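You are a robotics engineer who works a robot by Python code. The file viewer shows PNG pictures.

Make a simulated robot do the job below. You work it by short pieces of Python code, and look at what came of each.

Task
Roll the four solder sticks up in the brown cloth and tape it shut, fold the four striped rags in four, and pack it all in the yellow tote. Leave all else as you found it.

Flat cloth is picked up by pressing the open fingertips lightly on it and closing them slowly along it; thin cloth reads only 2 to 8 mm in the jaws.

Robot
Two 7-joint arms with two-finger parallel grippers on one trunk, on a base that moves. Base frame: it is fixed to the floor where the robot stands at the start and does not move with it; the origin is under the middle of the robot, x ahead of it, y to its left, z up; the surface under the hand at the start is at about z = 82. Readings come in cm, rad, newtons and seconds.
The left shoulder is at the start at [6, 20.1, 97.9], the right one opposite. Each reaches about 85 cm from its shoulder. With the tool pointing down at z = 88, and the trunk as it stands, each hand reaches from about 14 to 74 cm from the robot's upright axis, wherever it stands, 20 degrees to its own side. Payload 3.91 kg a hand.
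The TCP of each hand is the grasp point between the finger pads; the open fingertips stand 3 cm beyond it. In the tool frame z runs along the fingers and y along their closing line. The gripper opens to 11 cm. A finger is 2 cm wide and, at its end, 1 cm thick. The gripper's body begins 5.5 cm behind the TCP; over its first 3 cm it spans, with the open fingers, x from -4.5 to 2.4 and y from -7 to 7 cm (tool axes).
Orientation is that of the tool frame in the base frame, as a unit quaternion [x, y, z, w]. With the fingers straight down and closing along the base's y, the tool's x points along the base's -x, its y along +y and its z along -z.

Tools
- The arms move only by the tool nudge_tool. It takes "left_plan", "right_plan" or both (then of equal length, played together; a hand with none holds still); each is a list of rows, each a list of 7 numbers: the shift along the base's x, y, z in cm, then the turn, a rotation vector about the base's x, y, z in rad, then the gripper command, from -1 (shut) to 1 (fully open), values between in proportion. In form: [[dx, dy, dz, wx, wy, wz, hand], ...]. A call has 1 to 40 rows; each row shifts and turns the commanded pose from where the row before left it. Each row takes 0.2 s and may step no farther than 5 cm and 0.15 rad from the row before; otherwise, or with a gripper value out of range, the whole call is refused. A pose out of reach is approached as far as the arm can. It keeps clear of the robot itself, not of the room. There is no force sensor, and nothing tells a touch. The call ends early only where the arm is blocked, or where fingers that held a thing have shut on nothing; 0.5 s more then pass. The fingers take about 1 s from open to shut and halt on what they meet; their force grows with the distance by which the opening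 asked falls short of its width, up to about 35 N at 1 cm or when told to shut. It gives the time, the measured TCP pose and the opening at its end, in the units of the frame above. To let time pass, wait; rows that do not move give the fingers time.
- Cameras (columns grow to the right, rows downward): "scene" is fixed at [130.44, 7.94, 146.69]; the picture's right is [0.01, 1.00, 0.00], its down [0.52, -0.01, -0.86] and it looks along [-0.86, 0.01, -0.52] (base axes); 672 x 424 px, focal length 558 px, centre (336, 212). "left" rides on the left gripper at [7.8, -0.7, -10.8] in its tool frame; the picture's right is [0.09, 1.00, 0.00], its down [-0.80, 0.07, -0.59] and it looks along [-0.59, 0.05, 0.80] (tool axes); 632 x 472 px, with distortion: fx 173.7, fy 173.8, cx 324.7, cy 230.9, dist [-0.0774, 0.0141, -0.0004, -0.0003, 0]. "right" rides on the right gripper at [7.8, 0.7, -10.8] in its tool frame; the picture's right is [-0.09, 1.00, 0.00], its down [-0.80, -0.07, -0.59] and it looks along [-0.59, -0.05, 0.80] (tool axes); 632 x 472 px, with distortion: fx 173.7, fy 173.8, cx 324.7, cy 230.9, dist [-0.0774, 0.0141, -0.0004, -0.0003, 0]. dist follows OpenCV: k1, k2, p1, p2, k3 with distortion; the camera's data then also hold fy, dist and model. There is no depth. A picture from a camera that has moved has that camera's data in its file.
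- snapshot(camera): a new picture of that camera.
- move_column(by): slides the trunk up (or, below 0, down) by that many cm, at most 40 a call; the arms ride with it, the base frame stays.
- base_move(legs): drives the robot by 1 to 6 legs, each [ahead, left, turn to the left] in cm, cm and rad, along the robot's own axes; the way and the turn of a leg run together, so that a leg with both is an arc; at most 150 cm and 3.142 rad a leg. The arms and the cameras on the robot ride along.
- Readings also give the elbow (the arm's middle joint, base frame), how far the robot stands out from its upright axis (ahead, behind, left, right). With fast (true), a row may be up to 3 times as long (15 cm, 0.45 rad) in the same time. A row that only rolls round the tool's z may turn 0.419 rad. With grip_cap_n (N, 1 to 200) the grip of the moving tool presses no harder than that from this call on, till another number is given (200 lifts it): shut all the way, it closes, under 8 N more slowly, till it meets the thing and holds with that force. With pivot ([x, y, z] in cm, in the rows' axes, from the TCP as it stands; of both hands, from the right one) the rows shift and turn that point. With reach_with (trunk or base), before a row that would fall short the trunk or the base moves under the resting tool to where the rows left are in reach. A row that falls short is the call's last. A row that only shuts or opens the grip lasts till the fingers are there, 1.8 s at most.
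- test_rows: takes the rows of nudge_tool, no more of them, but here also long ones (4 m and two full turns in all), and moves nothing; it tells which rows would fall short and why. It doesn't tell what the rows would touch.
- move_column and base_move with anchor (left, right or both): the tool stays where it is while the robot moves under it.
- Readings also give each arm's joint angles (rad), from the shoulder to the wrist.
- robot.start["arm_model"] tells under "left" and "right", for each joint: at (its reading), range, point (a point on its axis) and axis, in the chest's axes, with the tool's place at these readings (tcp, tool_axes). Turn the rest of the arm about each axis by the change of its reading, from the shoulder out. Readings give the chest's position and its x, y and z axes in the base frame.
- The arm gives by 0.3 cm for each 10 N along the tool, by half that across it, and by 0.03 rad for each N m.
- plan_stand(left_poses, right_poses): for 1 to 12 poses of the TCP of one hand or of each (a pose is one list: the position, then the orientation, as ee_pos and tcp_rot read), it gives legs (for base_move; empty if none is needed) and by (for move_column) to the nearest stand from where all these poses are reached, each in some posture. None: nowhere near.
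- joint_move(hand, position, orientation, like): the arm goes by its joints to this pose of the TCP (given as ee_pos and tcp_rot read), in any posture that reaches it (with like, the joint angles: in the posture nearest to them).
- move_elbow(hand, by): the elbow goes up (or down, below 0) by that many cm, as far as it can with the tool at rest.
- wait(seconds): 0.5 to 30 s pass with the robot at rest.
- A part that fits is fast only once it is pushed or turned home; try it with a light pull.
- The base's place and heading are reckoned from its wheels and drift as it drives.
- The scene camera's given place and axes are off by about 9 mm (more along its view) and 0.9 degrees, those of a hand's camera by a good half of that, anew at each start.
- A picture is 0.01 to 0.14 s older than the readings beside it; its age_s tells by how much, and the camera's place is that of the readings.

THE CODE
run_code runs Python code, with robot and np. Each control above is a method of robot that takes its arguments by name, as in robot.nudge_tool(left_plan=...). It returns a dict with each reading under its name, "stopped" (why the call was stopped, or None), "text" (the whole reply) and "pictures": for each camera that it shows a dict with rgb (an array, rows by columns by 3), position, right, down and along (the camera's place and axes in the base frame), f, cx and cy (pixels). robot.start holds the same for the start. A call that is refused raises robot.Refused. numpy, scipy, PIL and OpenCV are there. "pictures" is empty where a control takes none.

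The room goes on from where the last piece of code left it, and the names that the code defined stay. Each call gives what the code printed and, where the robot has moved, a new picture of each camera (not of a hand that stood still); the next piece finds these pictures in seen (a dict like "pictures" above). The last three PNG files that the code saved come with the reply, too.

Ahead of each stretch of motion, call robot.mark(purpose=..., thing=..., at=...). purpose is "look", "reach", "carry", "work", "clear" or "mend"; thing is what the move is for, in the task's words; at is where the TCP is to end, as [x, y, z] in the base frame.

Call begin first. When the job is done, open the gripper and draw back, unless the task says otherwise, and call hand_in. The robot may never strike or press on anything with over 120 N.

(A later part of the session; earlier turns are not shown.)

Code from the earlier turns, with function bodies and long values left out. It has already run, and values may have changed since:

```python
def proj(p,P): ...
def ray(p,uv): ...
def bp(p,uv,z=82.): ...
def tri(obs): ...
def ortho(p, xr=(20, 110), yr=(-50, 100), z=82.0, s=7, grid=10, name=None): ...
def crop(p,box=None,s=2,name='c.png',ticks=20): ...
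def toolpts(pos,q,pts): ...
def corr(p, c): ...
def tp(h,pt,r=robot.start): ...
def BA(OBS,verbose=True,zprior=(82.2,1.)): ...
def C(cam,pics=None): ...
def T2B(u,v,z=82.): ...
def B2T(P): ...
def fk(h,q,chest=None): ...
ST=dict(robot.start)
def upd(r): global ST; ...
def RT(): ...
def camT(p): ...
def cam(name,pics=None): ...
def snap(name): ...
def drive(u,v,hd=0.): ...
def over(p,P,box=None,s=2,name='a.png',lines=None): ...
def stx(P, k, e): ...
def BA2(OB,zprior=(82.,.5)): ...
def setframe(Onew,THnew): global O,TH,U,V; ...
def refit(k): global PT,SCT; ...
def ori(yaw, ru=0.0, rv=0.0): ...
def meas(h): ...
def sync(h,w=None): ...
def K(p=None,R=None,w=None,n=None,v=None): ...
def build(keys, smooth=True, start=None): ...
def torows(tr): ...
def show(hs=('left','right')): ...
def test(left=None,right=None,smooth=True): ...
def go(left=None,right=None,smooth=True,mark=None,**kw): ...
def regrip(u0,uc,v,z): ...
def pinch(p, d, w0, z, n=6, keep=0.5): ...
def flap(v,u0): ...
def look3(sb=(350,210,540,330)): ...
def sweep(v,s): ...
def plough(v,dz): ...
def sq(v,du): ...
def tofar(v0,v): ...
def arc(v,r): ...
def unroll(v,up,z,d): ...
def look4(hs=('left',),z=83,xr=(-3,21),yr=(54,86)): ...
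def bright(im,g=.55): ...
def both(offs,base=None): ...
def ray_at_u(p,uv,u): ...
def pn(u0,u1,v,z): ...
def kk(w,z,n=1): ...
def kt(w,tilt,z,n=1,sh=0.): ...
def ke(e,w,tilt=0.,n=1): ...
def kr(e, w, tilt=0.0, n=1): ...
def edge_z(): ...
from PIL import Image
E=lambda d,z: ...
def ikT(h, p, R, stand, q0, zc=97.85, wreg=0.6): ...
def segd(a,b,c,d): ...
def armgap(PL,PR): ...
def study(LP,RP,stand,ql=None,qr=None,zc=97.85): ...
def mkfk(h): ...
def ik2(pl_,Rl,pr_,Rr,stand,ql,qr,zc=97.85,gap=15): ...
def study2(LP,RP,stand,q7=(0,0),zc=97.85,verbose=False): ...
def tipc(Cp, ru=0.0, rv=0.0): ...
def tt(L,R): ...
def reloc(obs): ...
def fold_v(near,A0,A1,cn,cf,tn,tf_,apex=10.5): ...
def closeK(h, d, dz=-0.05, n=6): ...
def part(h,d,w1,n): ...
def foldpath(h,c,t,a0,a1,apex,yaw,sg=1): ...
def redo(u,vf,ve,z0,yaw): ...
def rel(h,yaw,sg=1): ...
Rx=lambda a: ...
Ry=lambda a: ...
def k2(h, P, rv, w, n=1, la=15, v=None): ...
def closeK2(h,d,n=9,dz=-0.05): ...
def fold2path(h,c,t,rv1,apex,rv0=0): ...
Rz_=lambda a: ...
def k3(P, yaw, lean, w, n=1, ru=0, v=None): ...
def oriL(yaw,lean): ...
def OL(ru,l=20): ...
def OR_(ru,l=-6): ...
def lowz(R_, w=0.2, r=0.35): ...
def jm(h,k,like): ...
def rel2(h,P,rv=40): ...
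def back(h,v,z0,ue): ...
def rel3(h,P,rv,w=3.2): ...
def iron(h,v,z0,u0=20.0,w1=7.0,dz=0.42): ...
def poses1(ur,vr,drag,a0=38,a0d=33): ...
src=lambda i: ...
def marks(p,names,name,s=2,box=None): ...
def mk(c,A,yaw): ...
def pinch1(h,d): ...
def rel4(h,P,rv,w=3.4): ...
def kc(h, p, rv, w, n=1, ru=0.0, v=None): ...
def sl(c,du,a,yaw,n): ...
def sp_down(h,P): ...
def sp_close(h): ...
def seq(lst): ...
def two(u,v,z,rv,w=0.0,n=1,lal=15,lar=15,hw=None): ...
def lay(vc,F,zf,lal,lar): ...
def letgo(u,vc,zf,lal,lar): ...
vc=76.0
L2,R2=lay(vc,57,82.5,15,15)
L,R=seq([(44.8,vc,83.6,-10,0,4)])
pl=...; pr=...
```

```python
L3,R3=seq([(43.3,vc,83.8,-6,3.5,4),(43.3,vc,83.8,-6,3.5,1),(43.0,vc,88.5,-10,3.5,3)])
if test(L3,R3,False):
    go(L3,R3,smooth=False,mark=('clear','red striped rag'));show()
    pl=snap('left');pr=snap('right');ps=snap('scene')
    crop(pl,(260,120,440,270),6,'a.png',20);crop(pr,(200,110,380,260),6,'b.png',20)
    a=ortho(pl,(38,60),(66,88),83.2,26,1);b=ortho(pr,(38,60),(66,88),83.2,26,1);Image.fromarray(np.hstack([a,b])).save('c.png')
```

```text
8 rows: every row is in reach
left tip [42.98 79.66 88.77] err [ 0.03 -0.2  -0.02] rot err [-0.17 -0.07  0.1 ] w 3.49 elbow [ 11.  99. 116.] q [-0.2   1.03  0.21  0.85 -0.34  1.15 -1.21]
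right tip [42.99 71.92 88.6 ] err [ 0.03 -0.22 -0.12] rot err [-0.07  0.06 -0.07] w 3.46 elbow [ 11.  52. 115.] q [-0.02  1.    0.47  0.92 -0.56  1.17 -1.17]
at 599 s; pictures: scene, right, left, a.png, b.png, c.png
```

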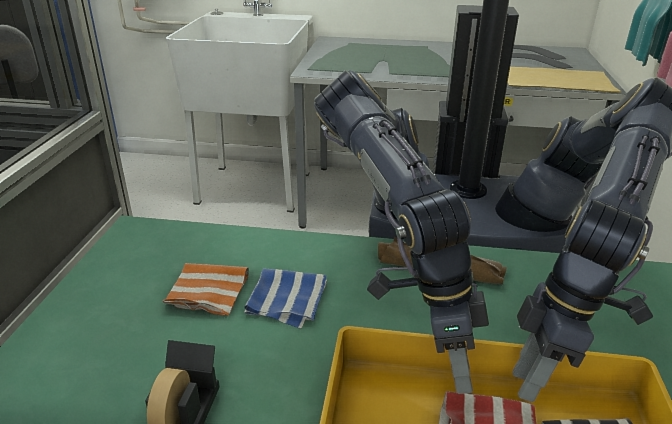

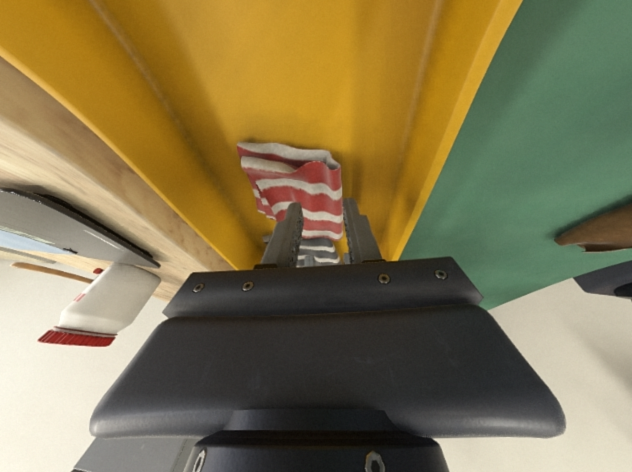

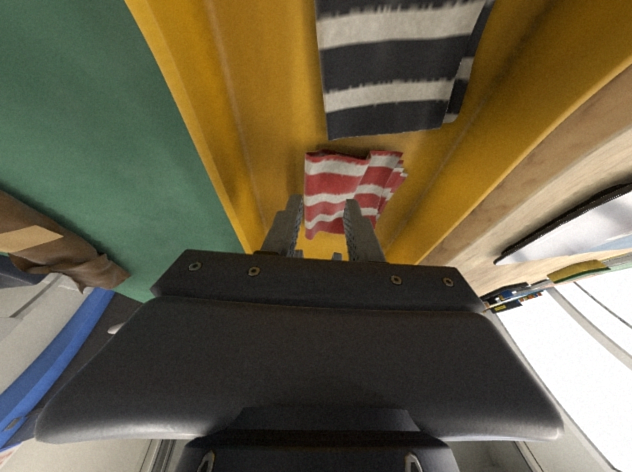

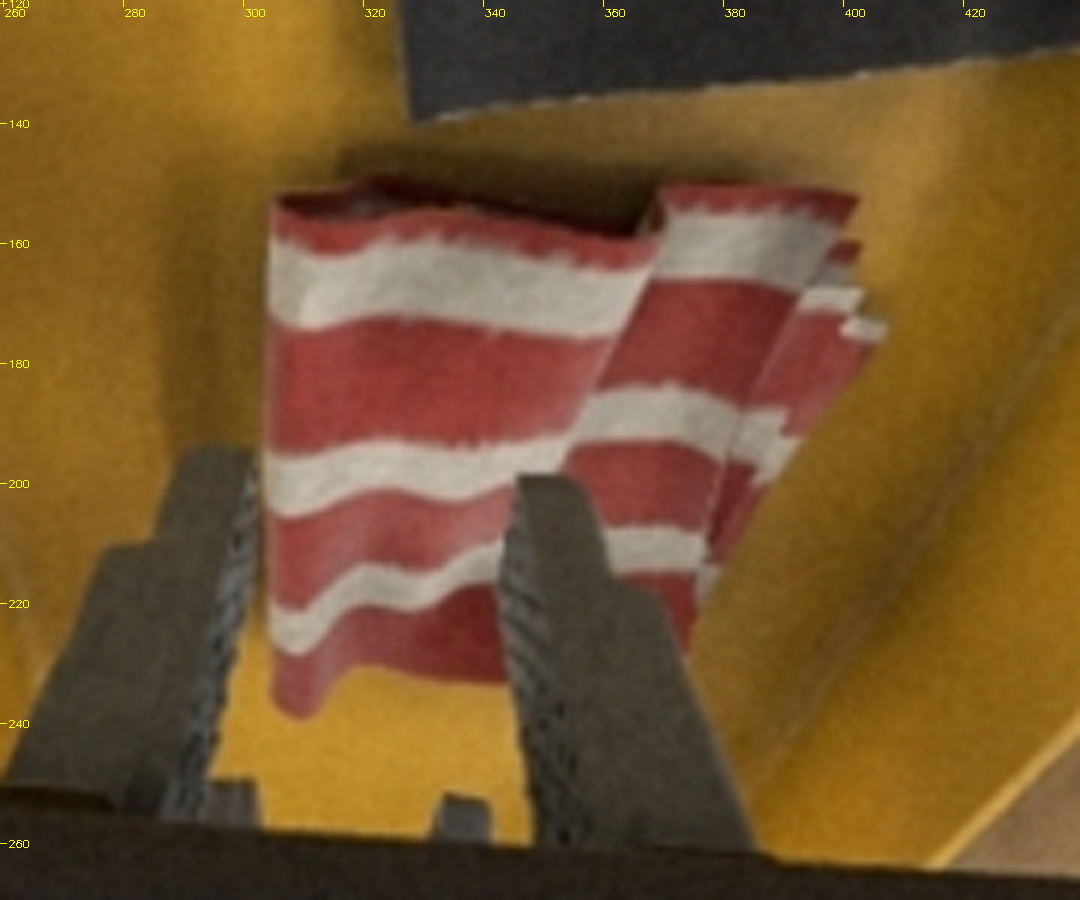

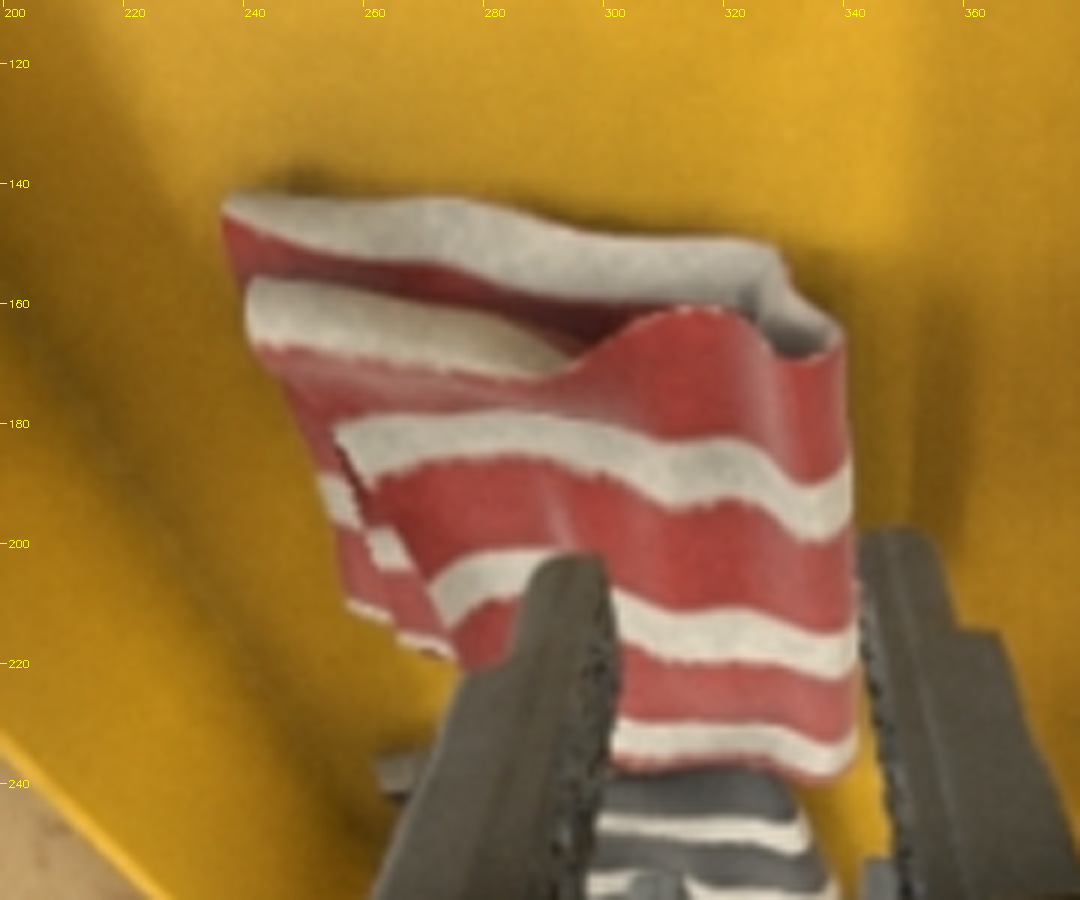

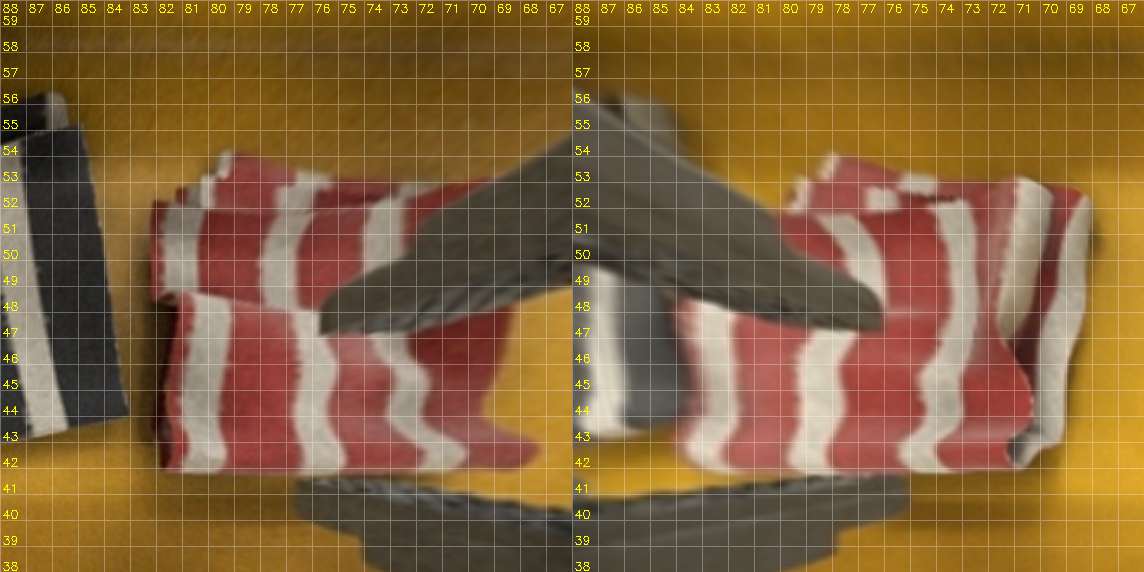

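```python
def atv(p,uv,v):
    d=ray(p,uv)[0]; return (p['position']+d*(v-p['position'][1])/d[1]).round(2)
for nm,uv in [('nose',(305,152)),('dip',(332,154)),('crest',(368,159)),('valley',(370,151)),('hem',(402,153)),('bottom',(322,149))]: print(nm,[atv(pl,uv,v) for v in (81.8,82.3)])
print('hem3',tri([(pl,(406.5,174)),(pr,(257,210.5))]),'noseL',tri([(pl,(305,152)),(pr,(341,236))]),'noseR',tri([(pl,(308,239)),(pr,(336,168))]))
print('stripe2 hem',tri([(pl,(377.5,209)),(pr,(256,181))]))
crop(ps,(420,370,660,424),5,'a.png',20);crop(pl,(295,135,415,215),10,'b.png',10)
```

```text
nose [array([41.89, 81.8 , 83.12]), array([41.81, 82.3 , 84.11])]
dip [array([44.52, 81.8 , 83.45]), array([44.29, 82.3 , 84.42])]
crest [array([48.03, 81.8 , 84.28]), array([47.59, 82.3 , 85.2 ])]
valley [array([48.82, 81.8 , 82.59]), array([48.32, 82.3 , 83.61])]
hem [array([52.57, 81.8 , 82.73]), array([51.86, 82.3 , 83.74])]
bottom [array([43.66, 81.8 , 82.44]), array([43.48, 82.3 , 83.47])]
hem3 (array([54.86, 78.84, 82.33]), [array([0.5, 0.2]), array([ 0.4, -0.2])]) noseL (array([41.9 , 82.1 , 83.73]), [array([0.6, 0. ]), array([0.4, 0. ])]) noseR (array([42.17, 69.99, 85.03]), [array([-0.4, -0. ]), array([-0.7,  0. ])])
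stripe2 hem (array([52.55, 73.18, 82.73]), [array([-0.2, -0.1]), array([-0.2,  0.1])])
at 599 s; pictures: a.png, b.png
```

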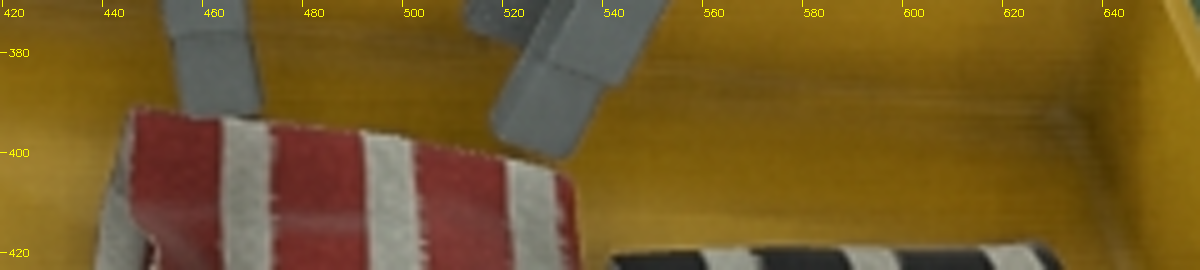

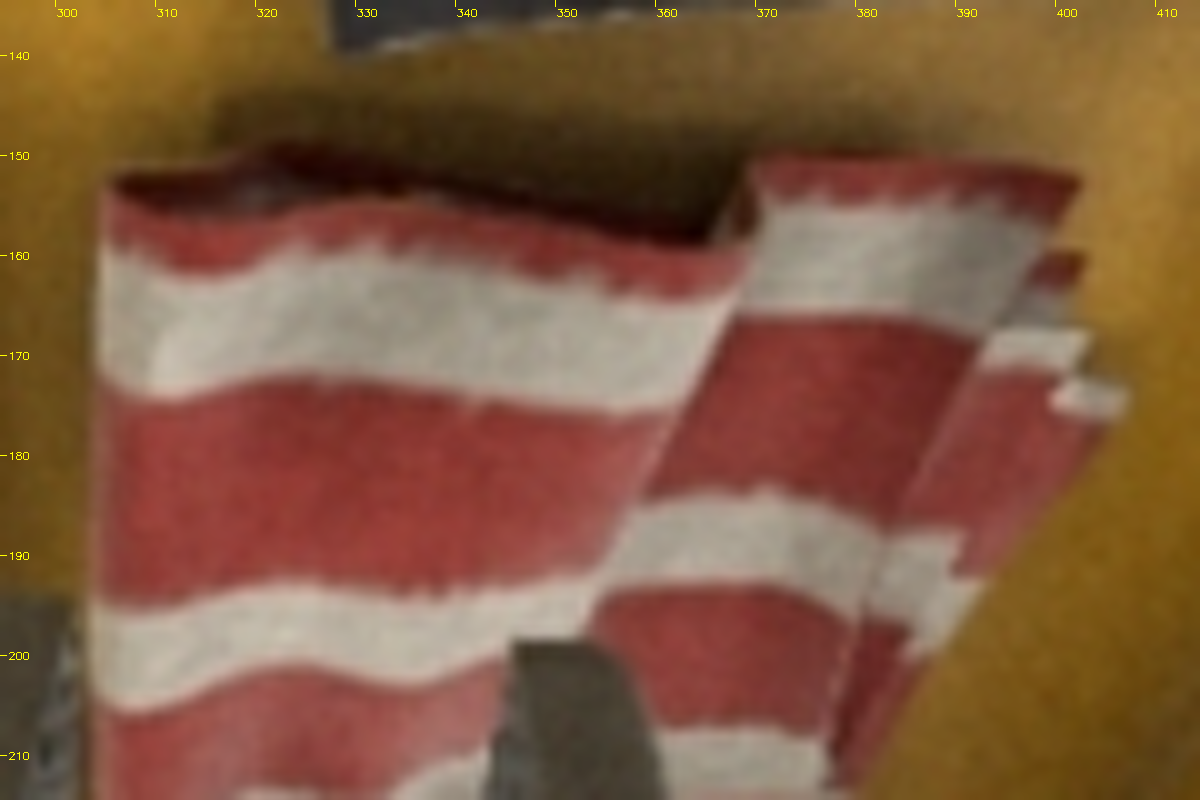

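```python
L=[k2('left',[47.5,80.8,88],-20,1.5,3,14),k2('left',[50.6,80.6,85.5],-25,0.0,3,13),k2('left',[50.7,80.6,84.3],-25,0.0,3,13)]
R=[k2('right',[43.4,73,87.8],-5,1.6,3,28),k2('right',[43.8,76.2,85.0],0,0.6,3,42),k2('right',[43.8,76.5,82.65],0,0.6,3,42)]
if test(L,R):
    go(L,R,mark=('mend','red striped rag'));show()
    pl=snap('left');pr=snap('right');ps=snap('scene')
    crop(pl,(230,130,410,270),6,'a.png',20);crop(pr,(200,140,400,270),6,'b.png',20);crop(ps,(320,280,640,424),4,'c.png',20)
```

```text
9 rows: every row is in reach
left tip [50.64 79.3  84.42] err [ 0.04 -0.32 -0.09] rot err [-0.05  0.18 -0.19] w 0.0 elbow [ 13.  97. 112.] q [-0.2   1.17  0.16  0.76 -0.44  0.86 -1.24]
right tip [43.83 76.99 83.36] err [ 0.03 -0.26  0.04] rot err [0.29 0.04 0.  ] w 0.59 elbow [ 15.  50. 106.] q [ 0.14  1.28  0.68  0.69 -0.28  1.22 -1.4 ]
at 602 s; pictures: scene, right, left, a.png, b.png, c.png
```

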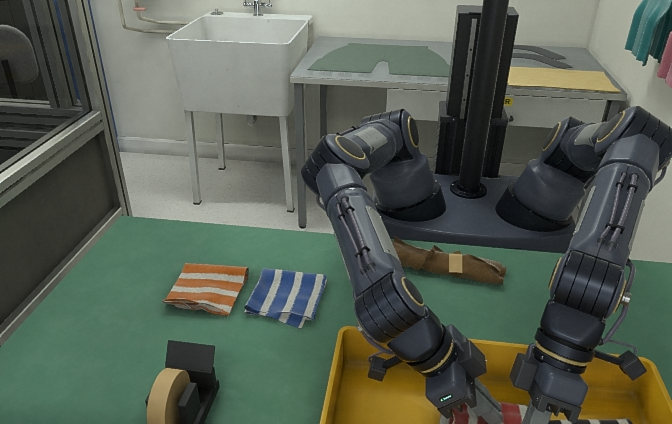

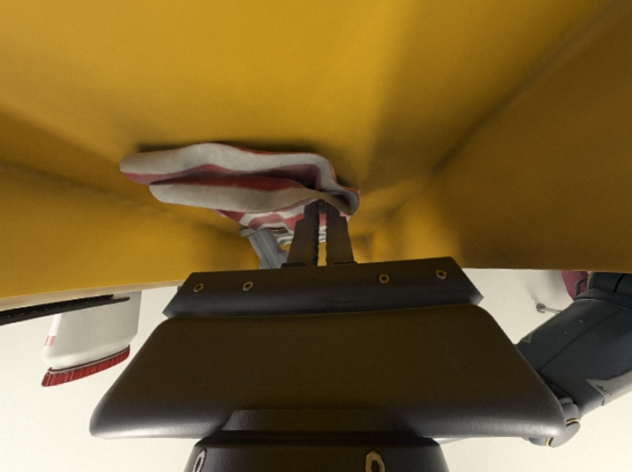

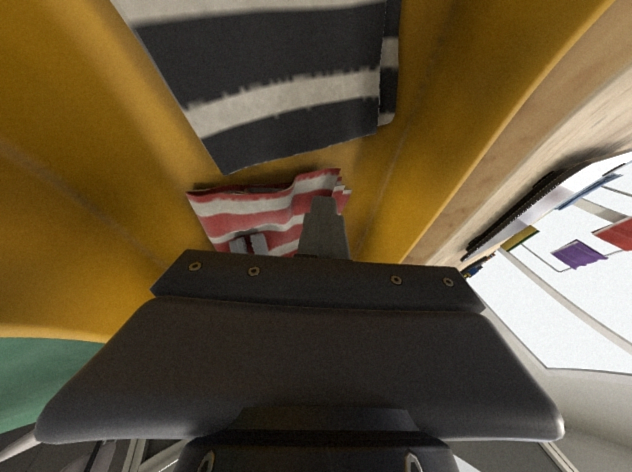

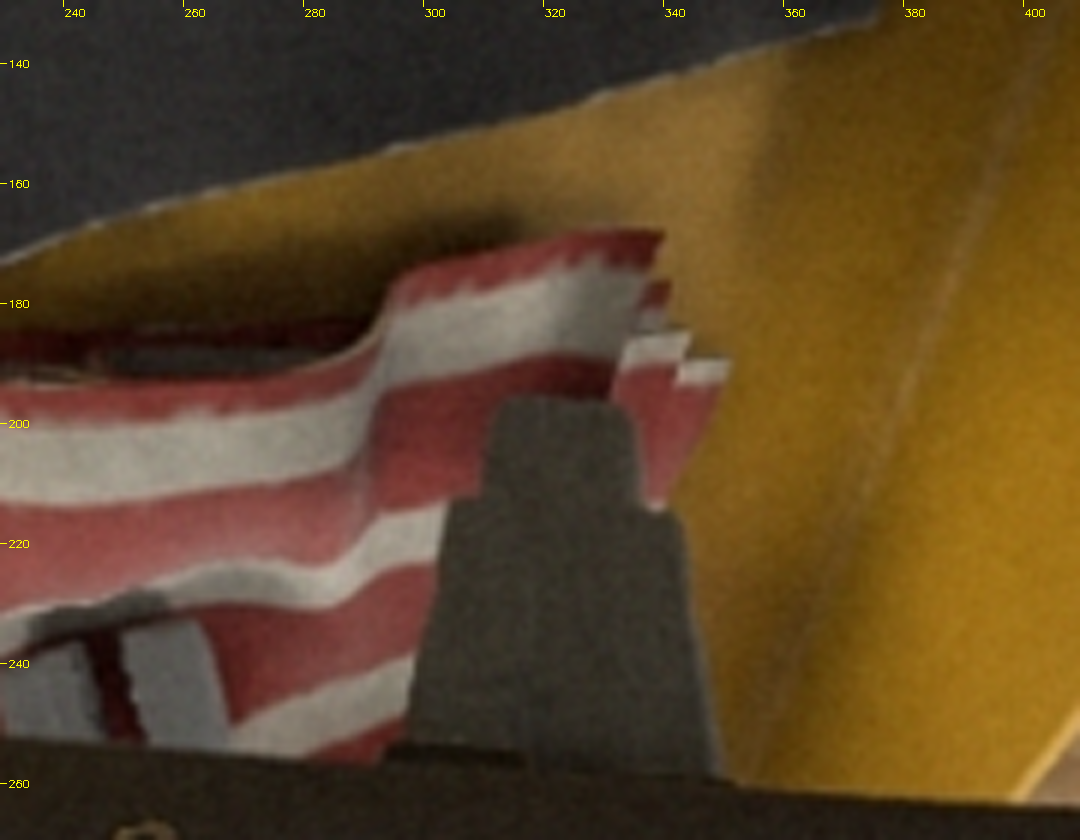

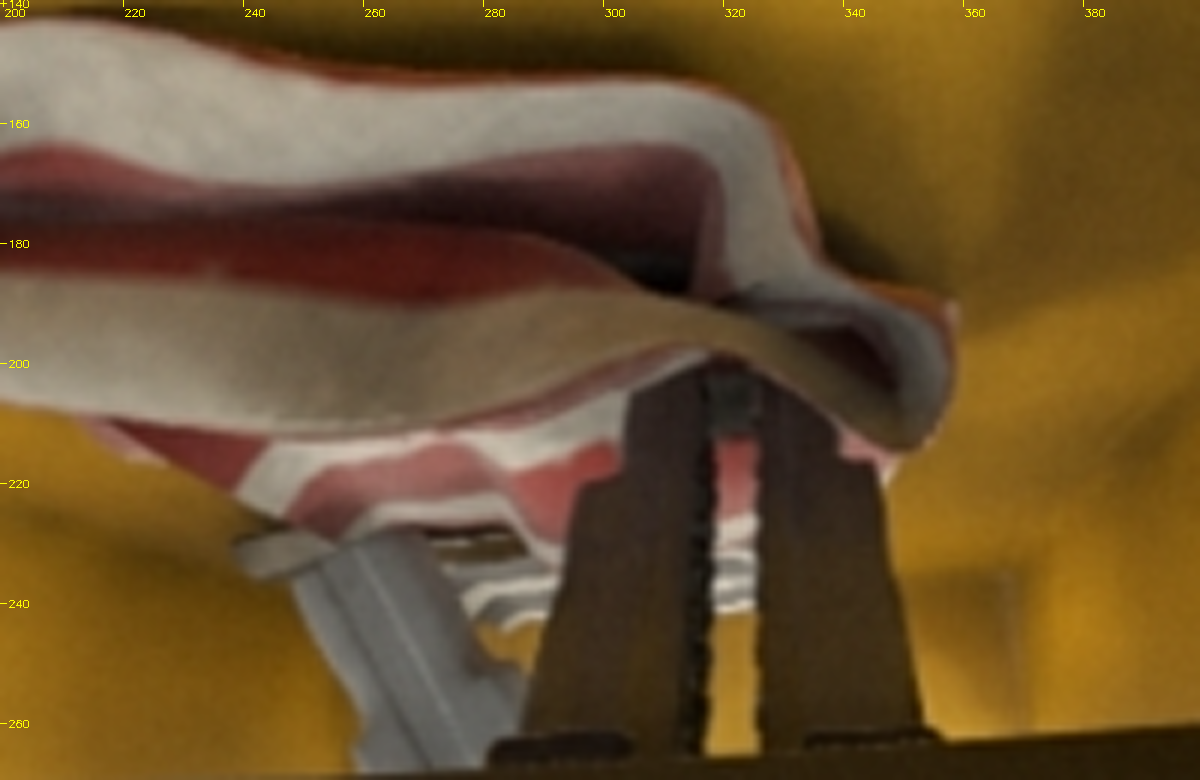

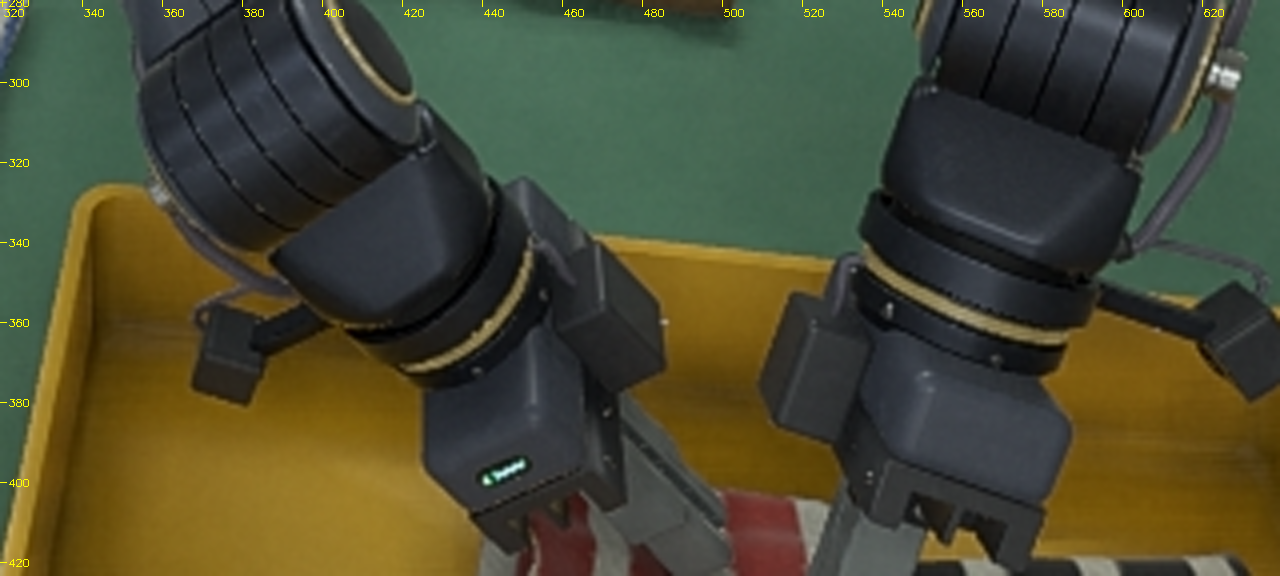

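```python
go([k2('left',[50.5,80.6,82.95],-25,0.0,4,13)],[k2('right',[43.8,76.5,82.42],0,0.6,4,42)],mark=('mend','red striped rag','left'));show()
pl=snap('left');crop(pl,(230,130,410,270),6,'a.png',20)
```

```text
left tip [50.48 79.35 83.35] err [ 0.08 -0.28  0.2 ] rot err [-0.04  0.02 -0.17] w 0.0 elbow [ 13.  97. 112.] q [-0.19  1.18  0.15  0.79 -0.44  0.82 -1.24]
right tip [43.83 76.98 83.33] err [ 0.03 -0.26  0.24] rot err [ 0.37 -0.03 -0.03] w 0.59 elbow [ 15.  50. 105.] q [ 0.14  1.28  0.68  0.69 -0.28  1.22 -1.4 ]
at 603 s; pictures: scene, left, a.png
```

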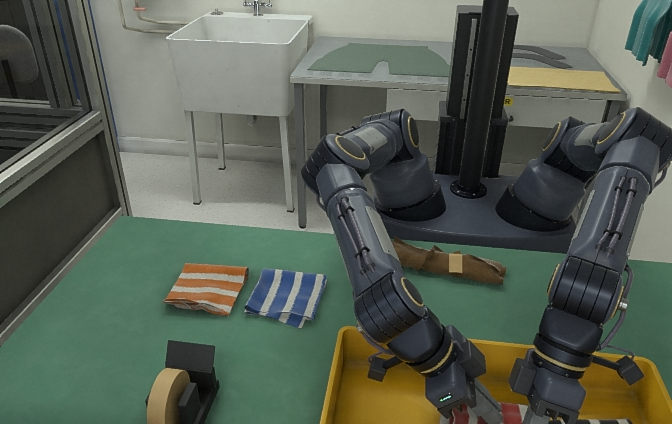

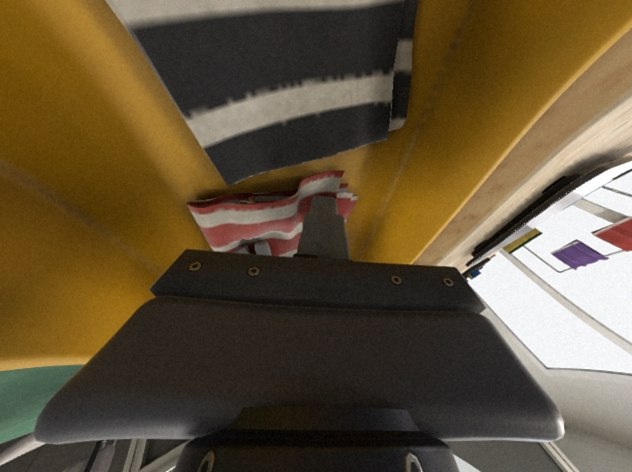

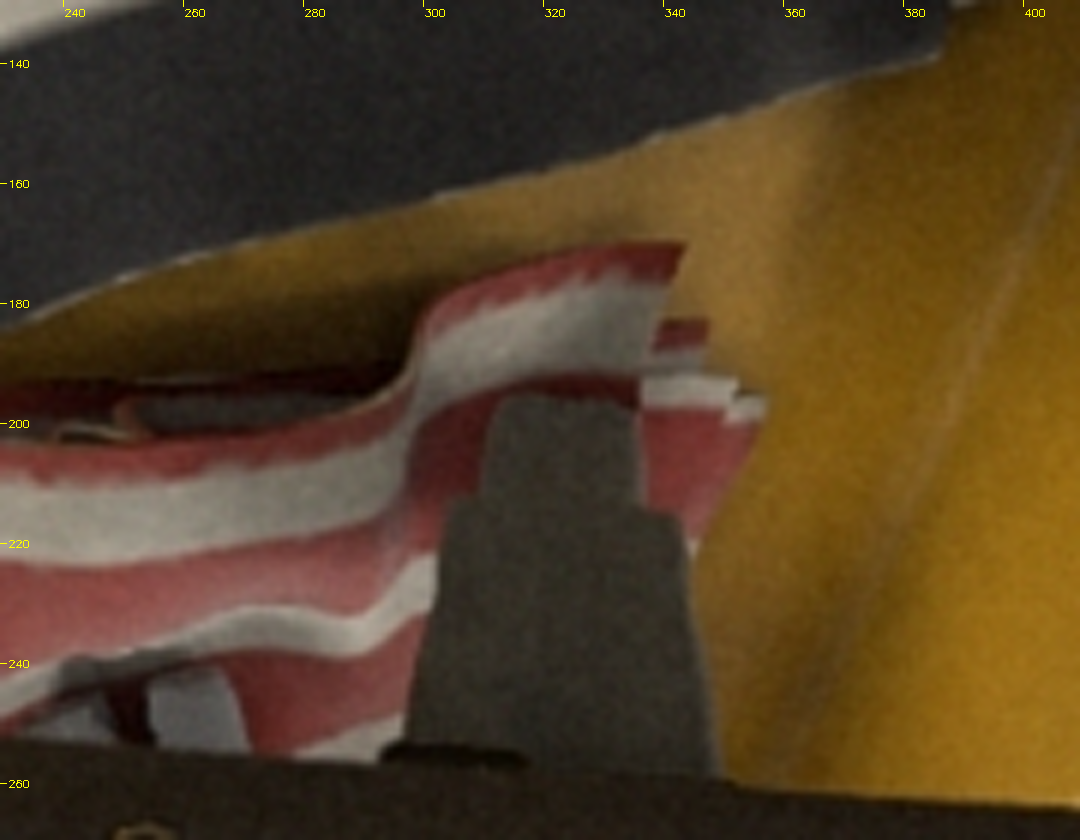

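```python
L=[k2('left',[50.6,80.6,83.14],-25,0.0,1,13),k2('left',[52.7,80.1,83.14],-25,0.0,6,13)]
if test(L,None,False):
    go(L,None,smooth=False,mark=('mend','red striped rag','left'));show()
    pl=snap('left');pr=snap('right');crop(pl,(190,130,390,270),6,'a.png',20);crop(pr,(110,130,380,270),4,'b.png',20)
```

```text
7 rows: every row is in reach
left tip [52.57 78.91 83.3 ] err [-0.03 -0.22 -0.04] rot err [ 0.03  0.26 -0.19] w 0.0 elbow [ 14.  95. 109.] q [-0.2   1.27  0.17  0.58 -0.43  0.93 -1.29]
right tip [43.88 76.99 83.32] err [ 0.08 -0.25  0.24] rot err [ 0.4   0.   -0.11] w 0.59 elbow [ 15.  50. 105.] q [ 0.14  1.28  0.68  0.69 -0.28  1.22 -1.4 ]
at 604 s; pictures: scene, left, a.png, b.png
```

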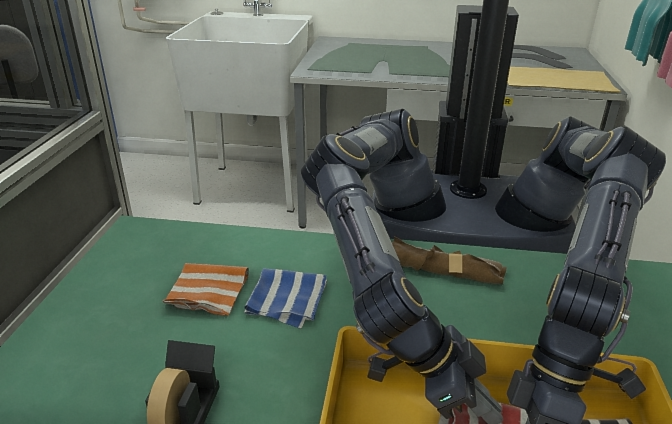

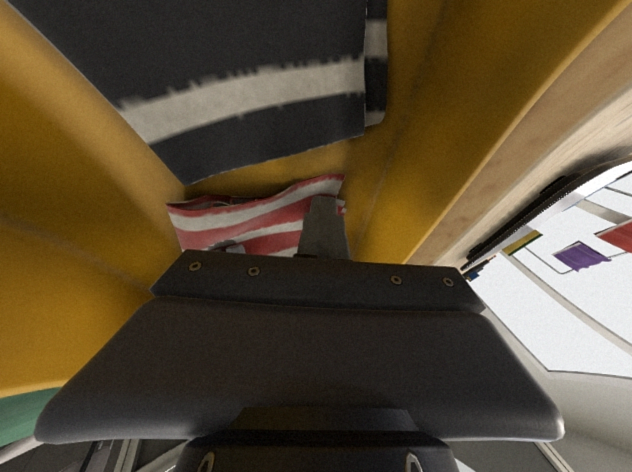

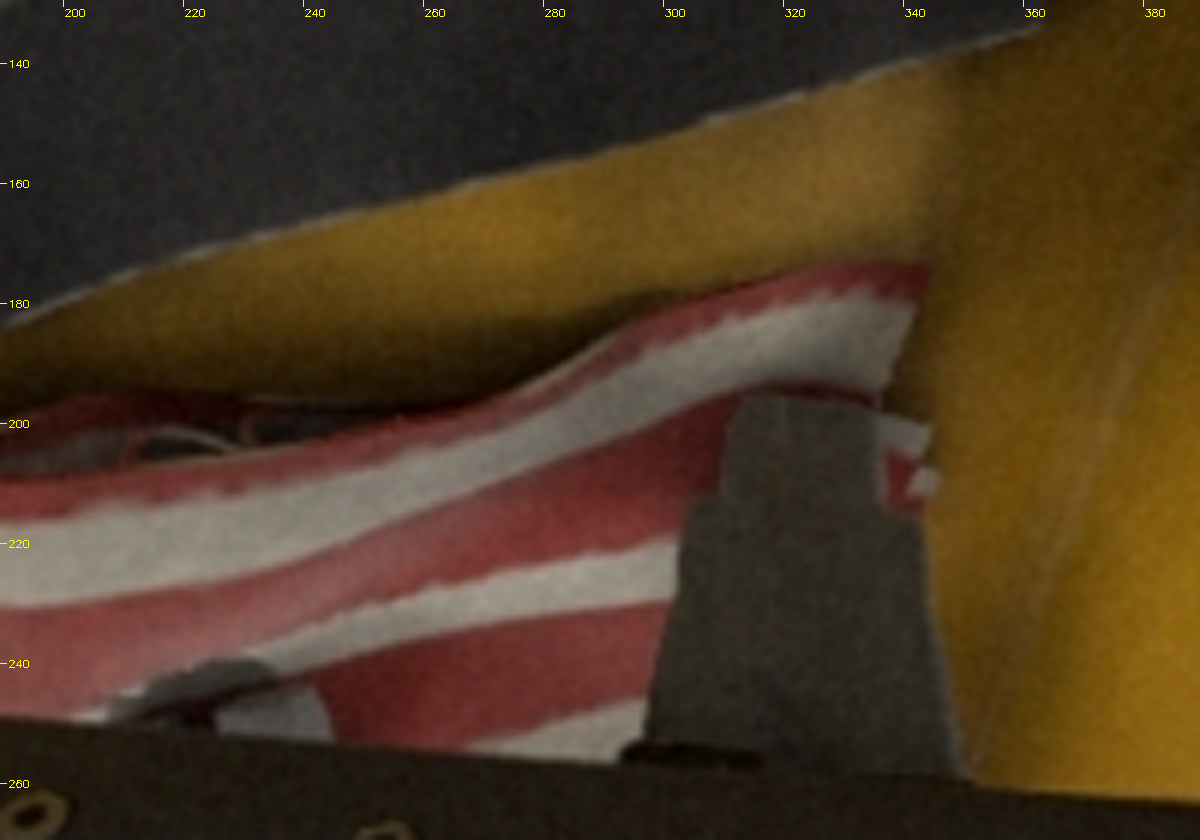

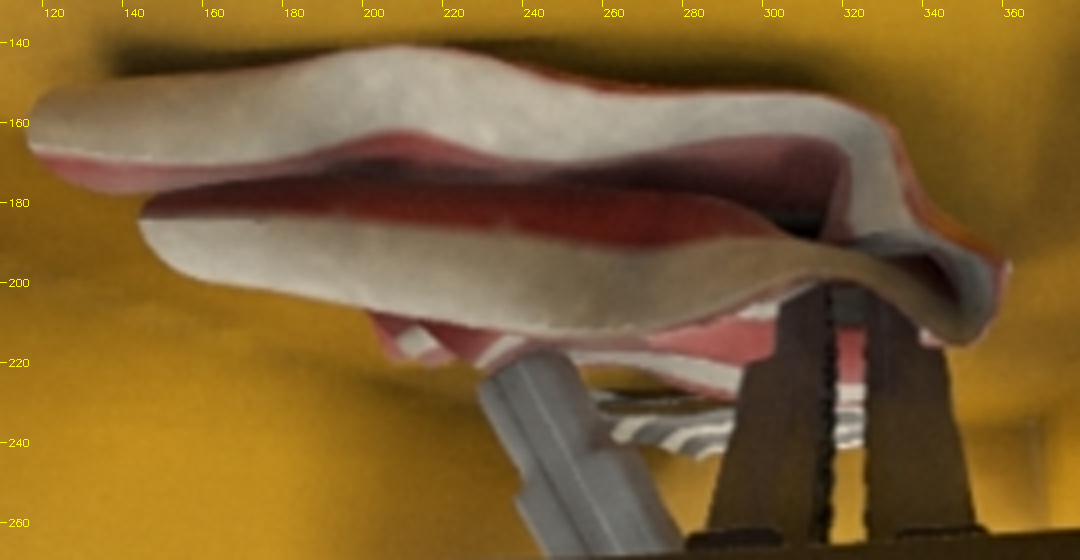

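```python
L=[k2('left',[52.3,80.1,85.2],-25,0.0,2,13),k2('left',[48,81.5,88.3],-22,2.0,4,14)]
R=[k2('right',[43.8,76.0,84.8],0,0.6,2,40),k2('right',[43.0,72.0,87.3],-3,0.8,4,18)]
if test(L,R):
    go(L,R,mark=('clear','red striped rag'));show()
    pl=snap('left');pr=snap('right');ps=snap('scene')
    crop(pl,(220,120,400,260),6,'a.png',20);crop(pr,(190,110,370,260),6,'b.png',20)
    a=ortho(pl,(38,60),(66,88),83.0,26,1);b=ortho(pr,(38,60),(66,88),83.0,26,1);Image.fromarray(np.hstack([a,b])).save('c.png')
```

```text
6 rows: every row is in reach
left tip [47.99 80.3  88.41] err [ 0.08 -0.23 -0.11] rot err [ 0.06 -0.14 -0.08] w 2.0 elbow [ 11.  98. 116.] q [-0.2   1.05  0.18  0.85 -0.41  0.93 -1.24]
right tip [43.01 72.67 87.56] err [ 0.02 -0.28 -0.05] rot err [-0.   -0.02  0.03] w 0.81 elbow [ 13.  53. 112.] q [-0.03  1.1   0.47  0.74 -0.48  1.33 -1.22]
at 606 s; pictures: scene, right, left, a.png, b.png, c.png
```

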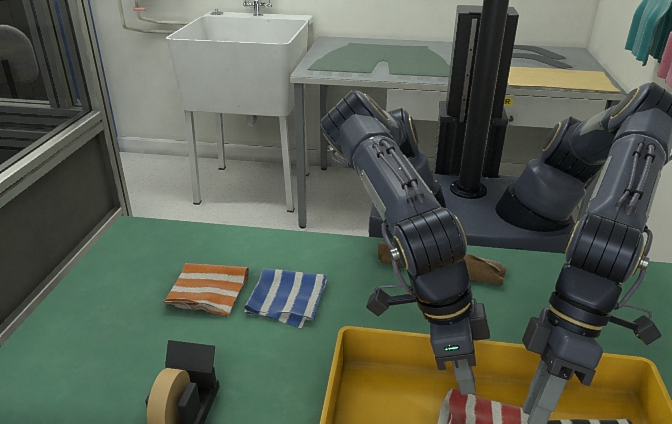

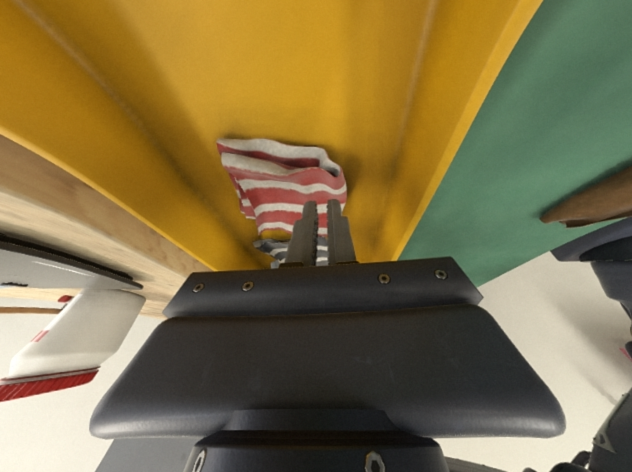

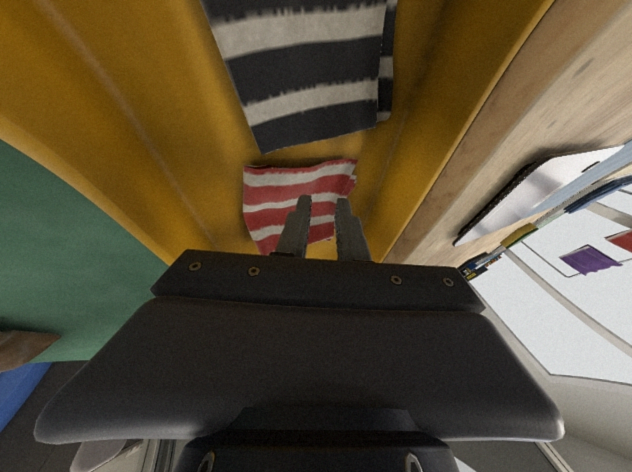

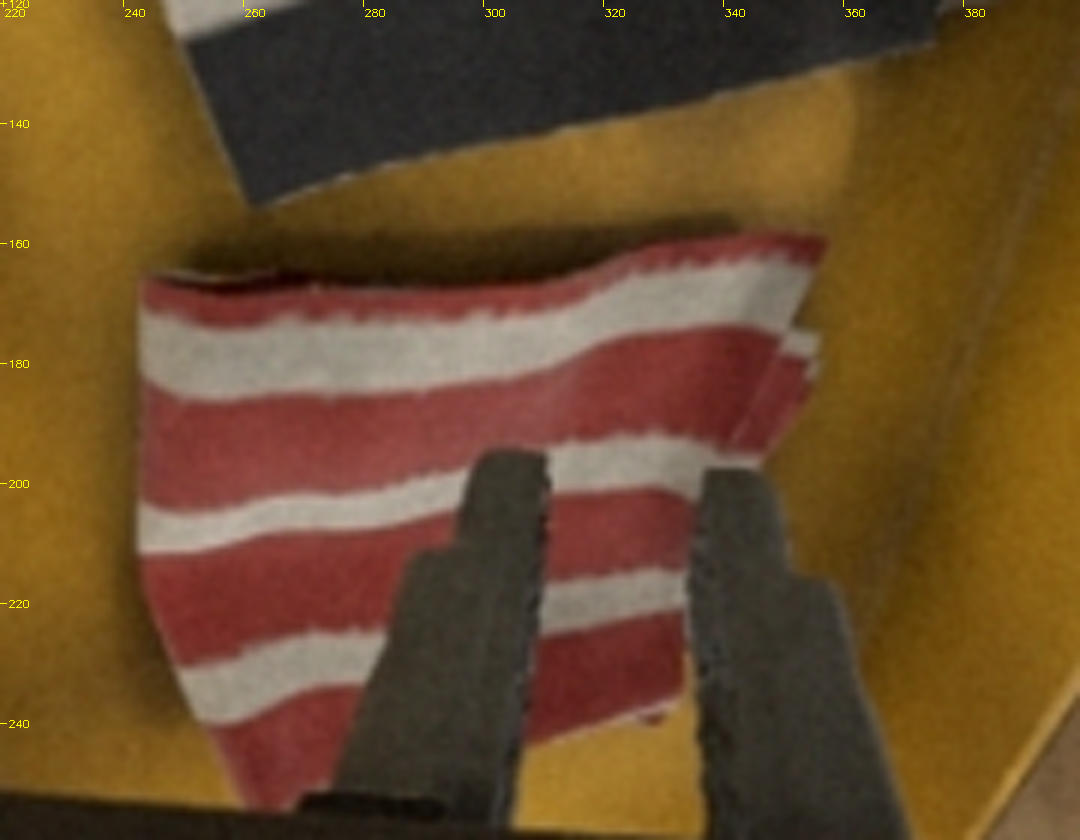

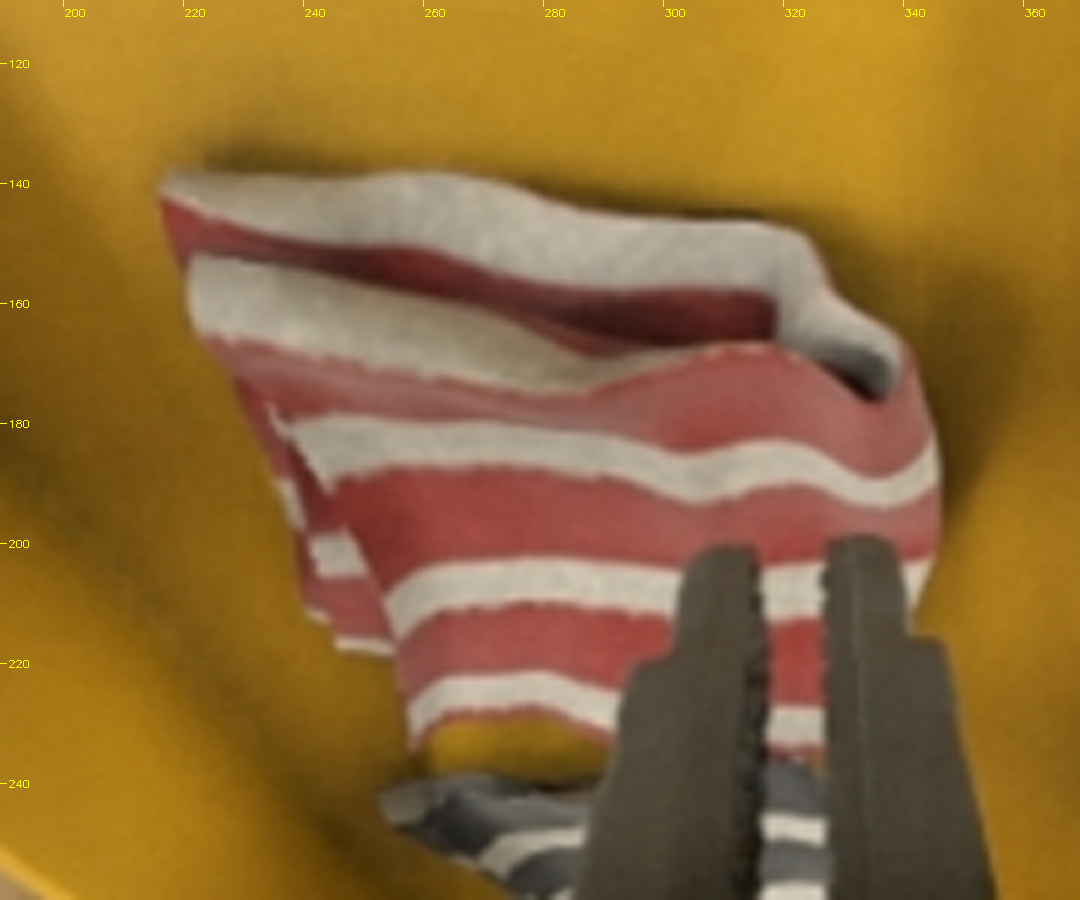

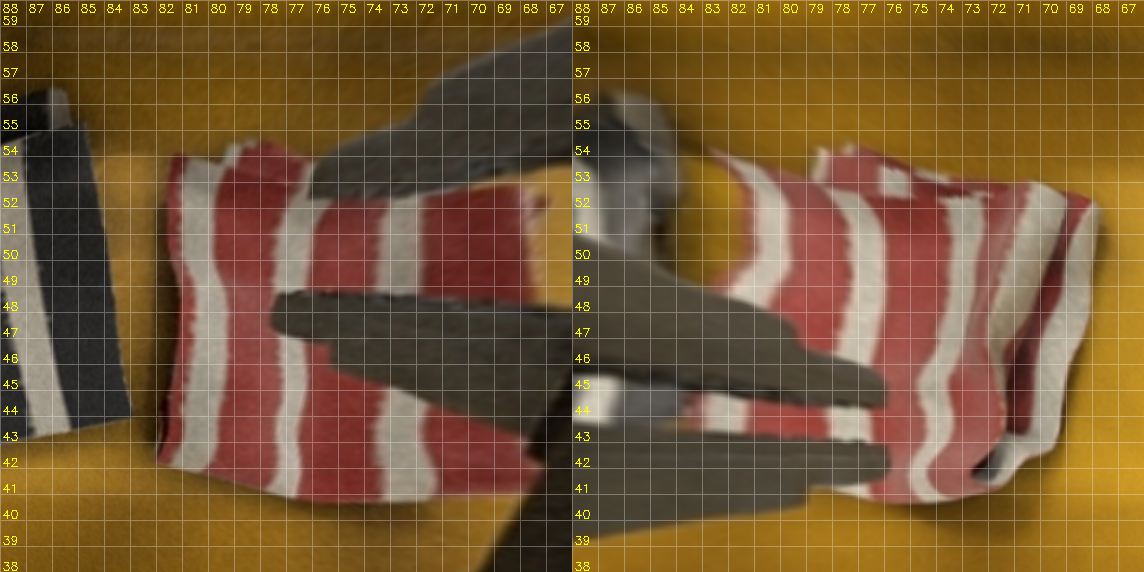

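```python
R=[k2('right',[42.9,71.3,85.4],-2,0.8,2,10),k2('right',[42.3,70.2,82.72],0,0.8,4,6),K(None,None,0.8,3)]
if test(None,R):
    go(None,R,mark=('mend','red striped rag','right'));show(('right',))
    pr=snap('right');crop(pr,(190,130,390,270),6,'a.png',20)
    go(None,[k2('right',[42.3,70.2,87.5],-3,1.5,3,10)],mark=('clear','red striped rag','right'))
    pl=snap('left');pr=snap('right');ps=snap('scene')
    crop(pr,(190,110,370,260),6,'b.png',20)
    a=ortho(pl,(38,60),(66,88),83.0,26,1);b=ortho(pr,(38,60),(66,88),83.0,26,1);Image.fromarray(np.hstack([a,b])).save('c.png')
```

```text
9 rows: every row is in reach
right tip [42.33 70.97 82.84] err [ 0.03 -0.22  0.01] rot err [0.33 0.11 0.11] w 0.81 elbow [ 14.  56. 111.] q [-0.09  1.18  0.36  0.7  -0.58  1.38 -1.18]
at 609 s; pictures: scene, right, a.png, b.png, c.png
```

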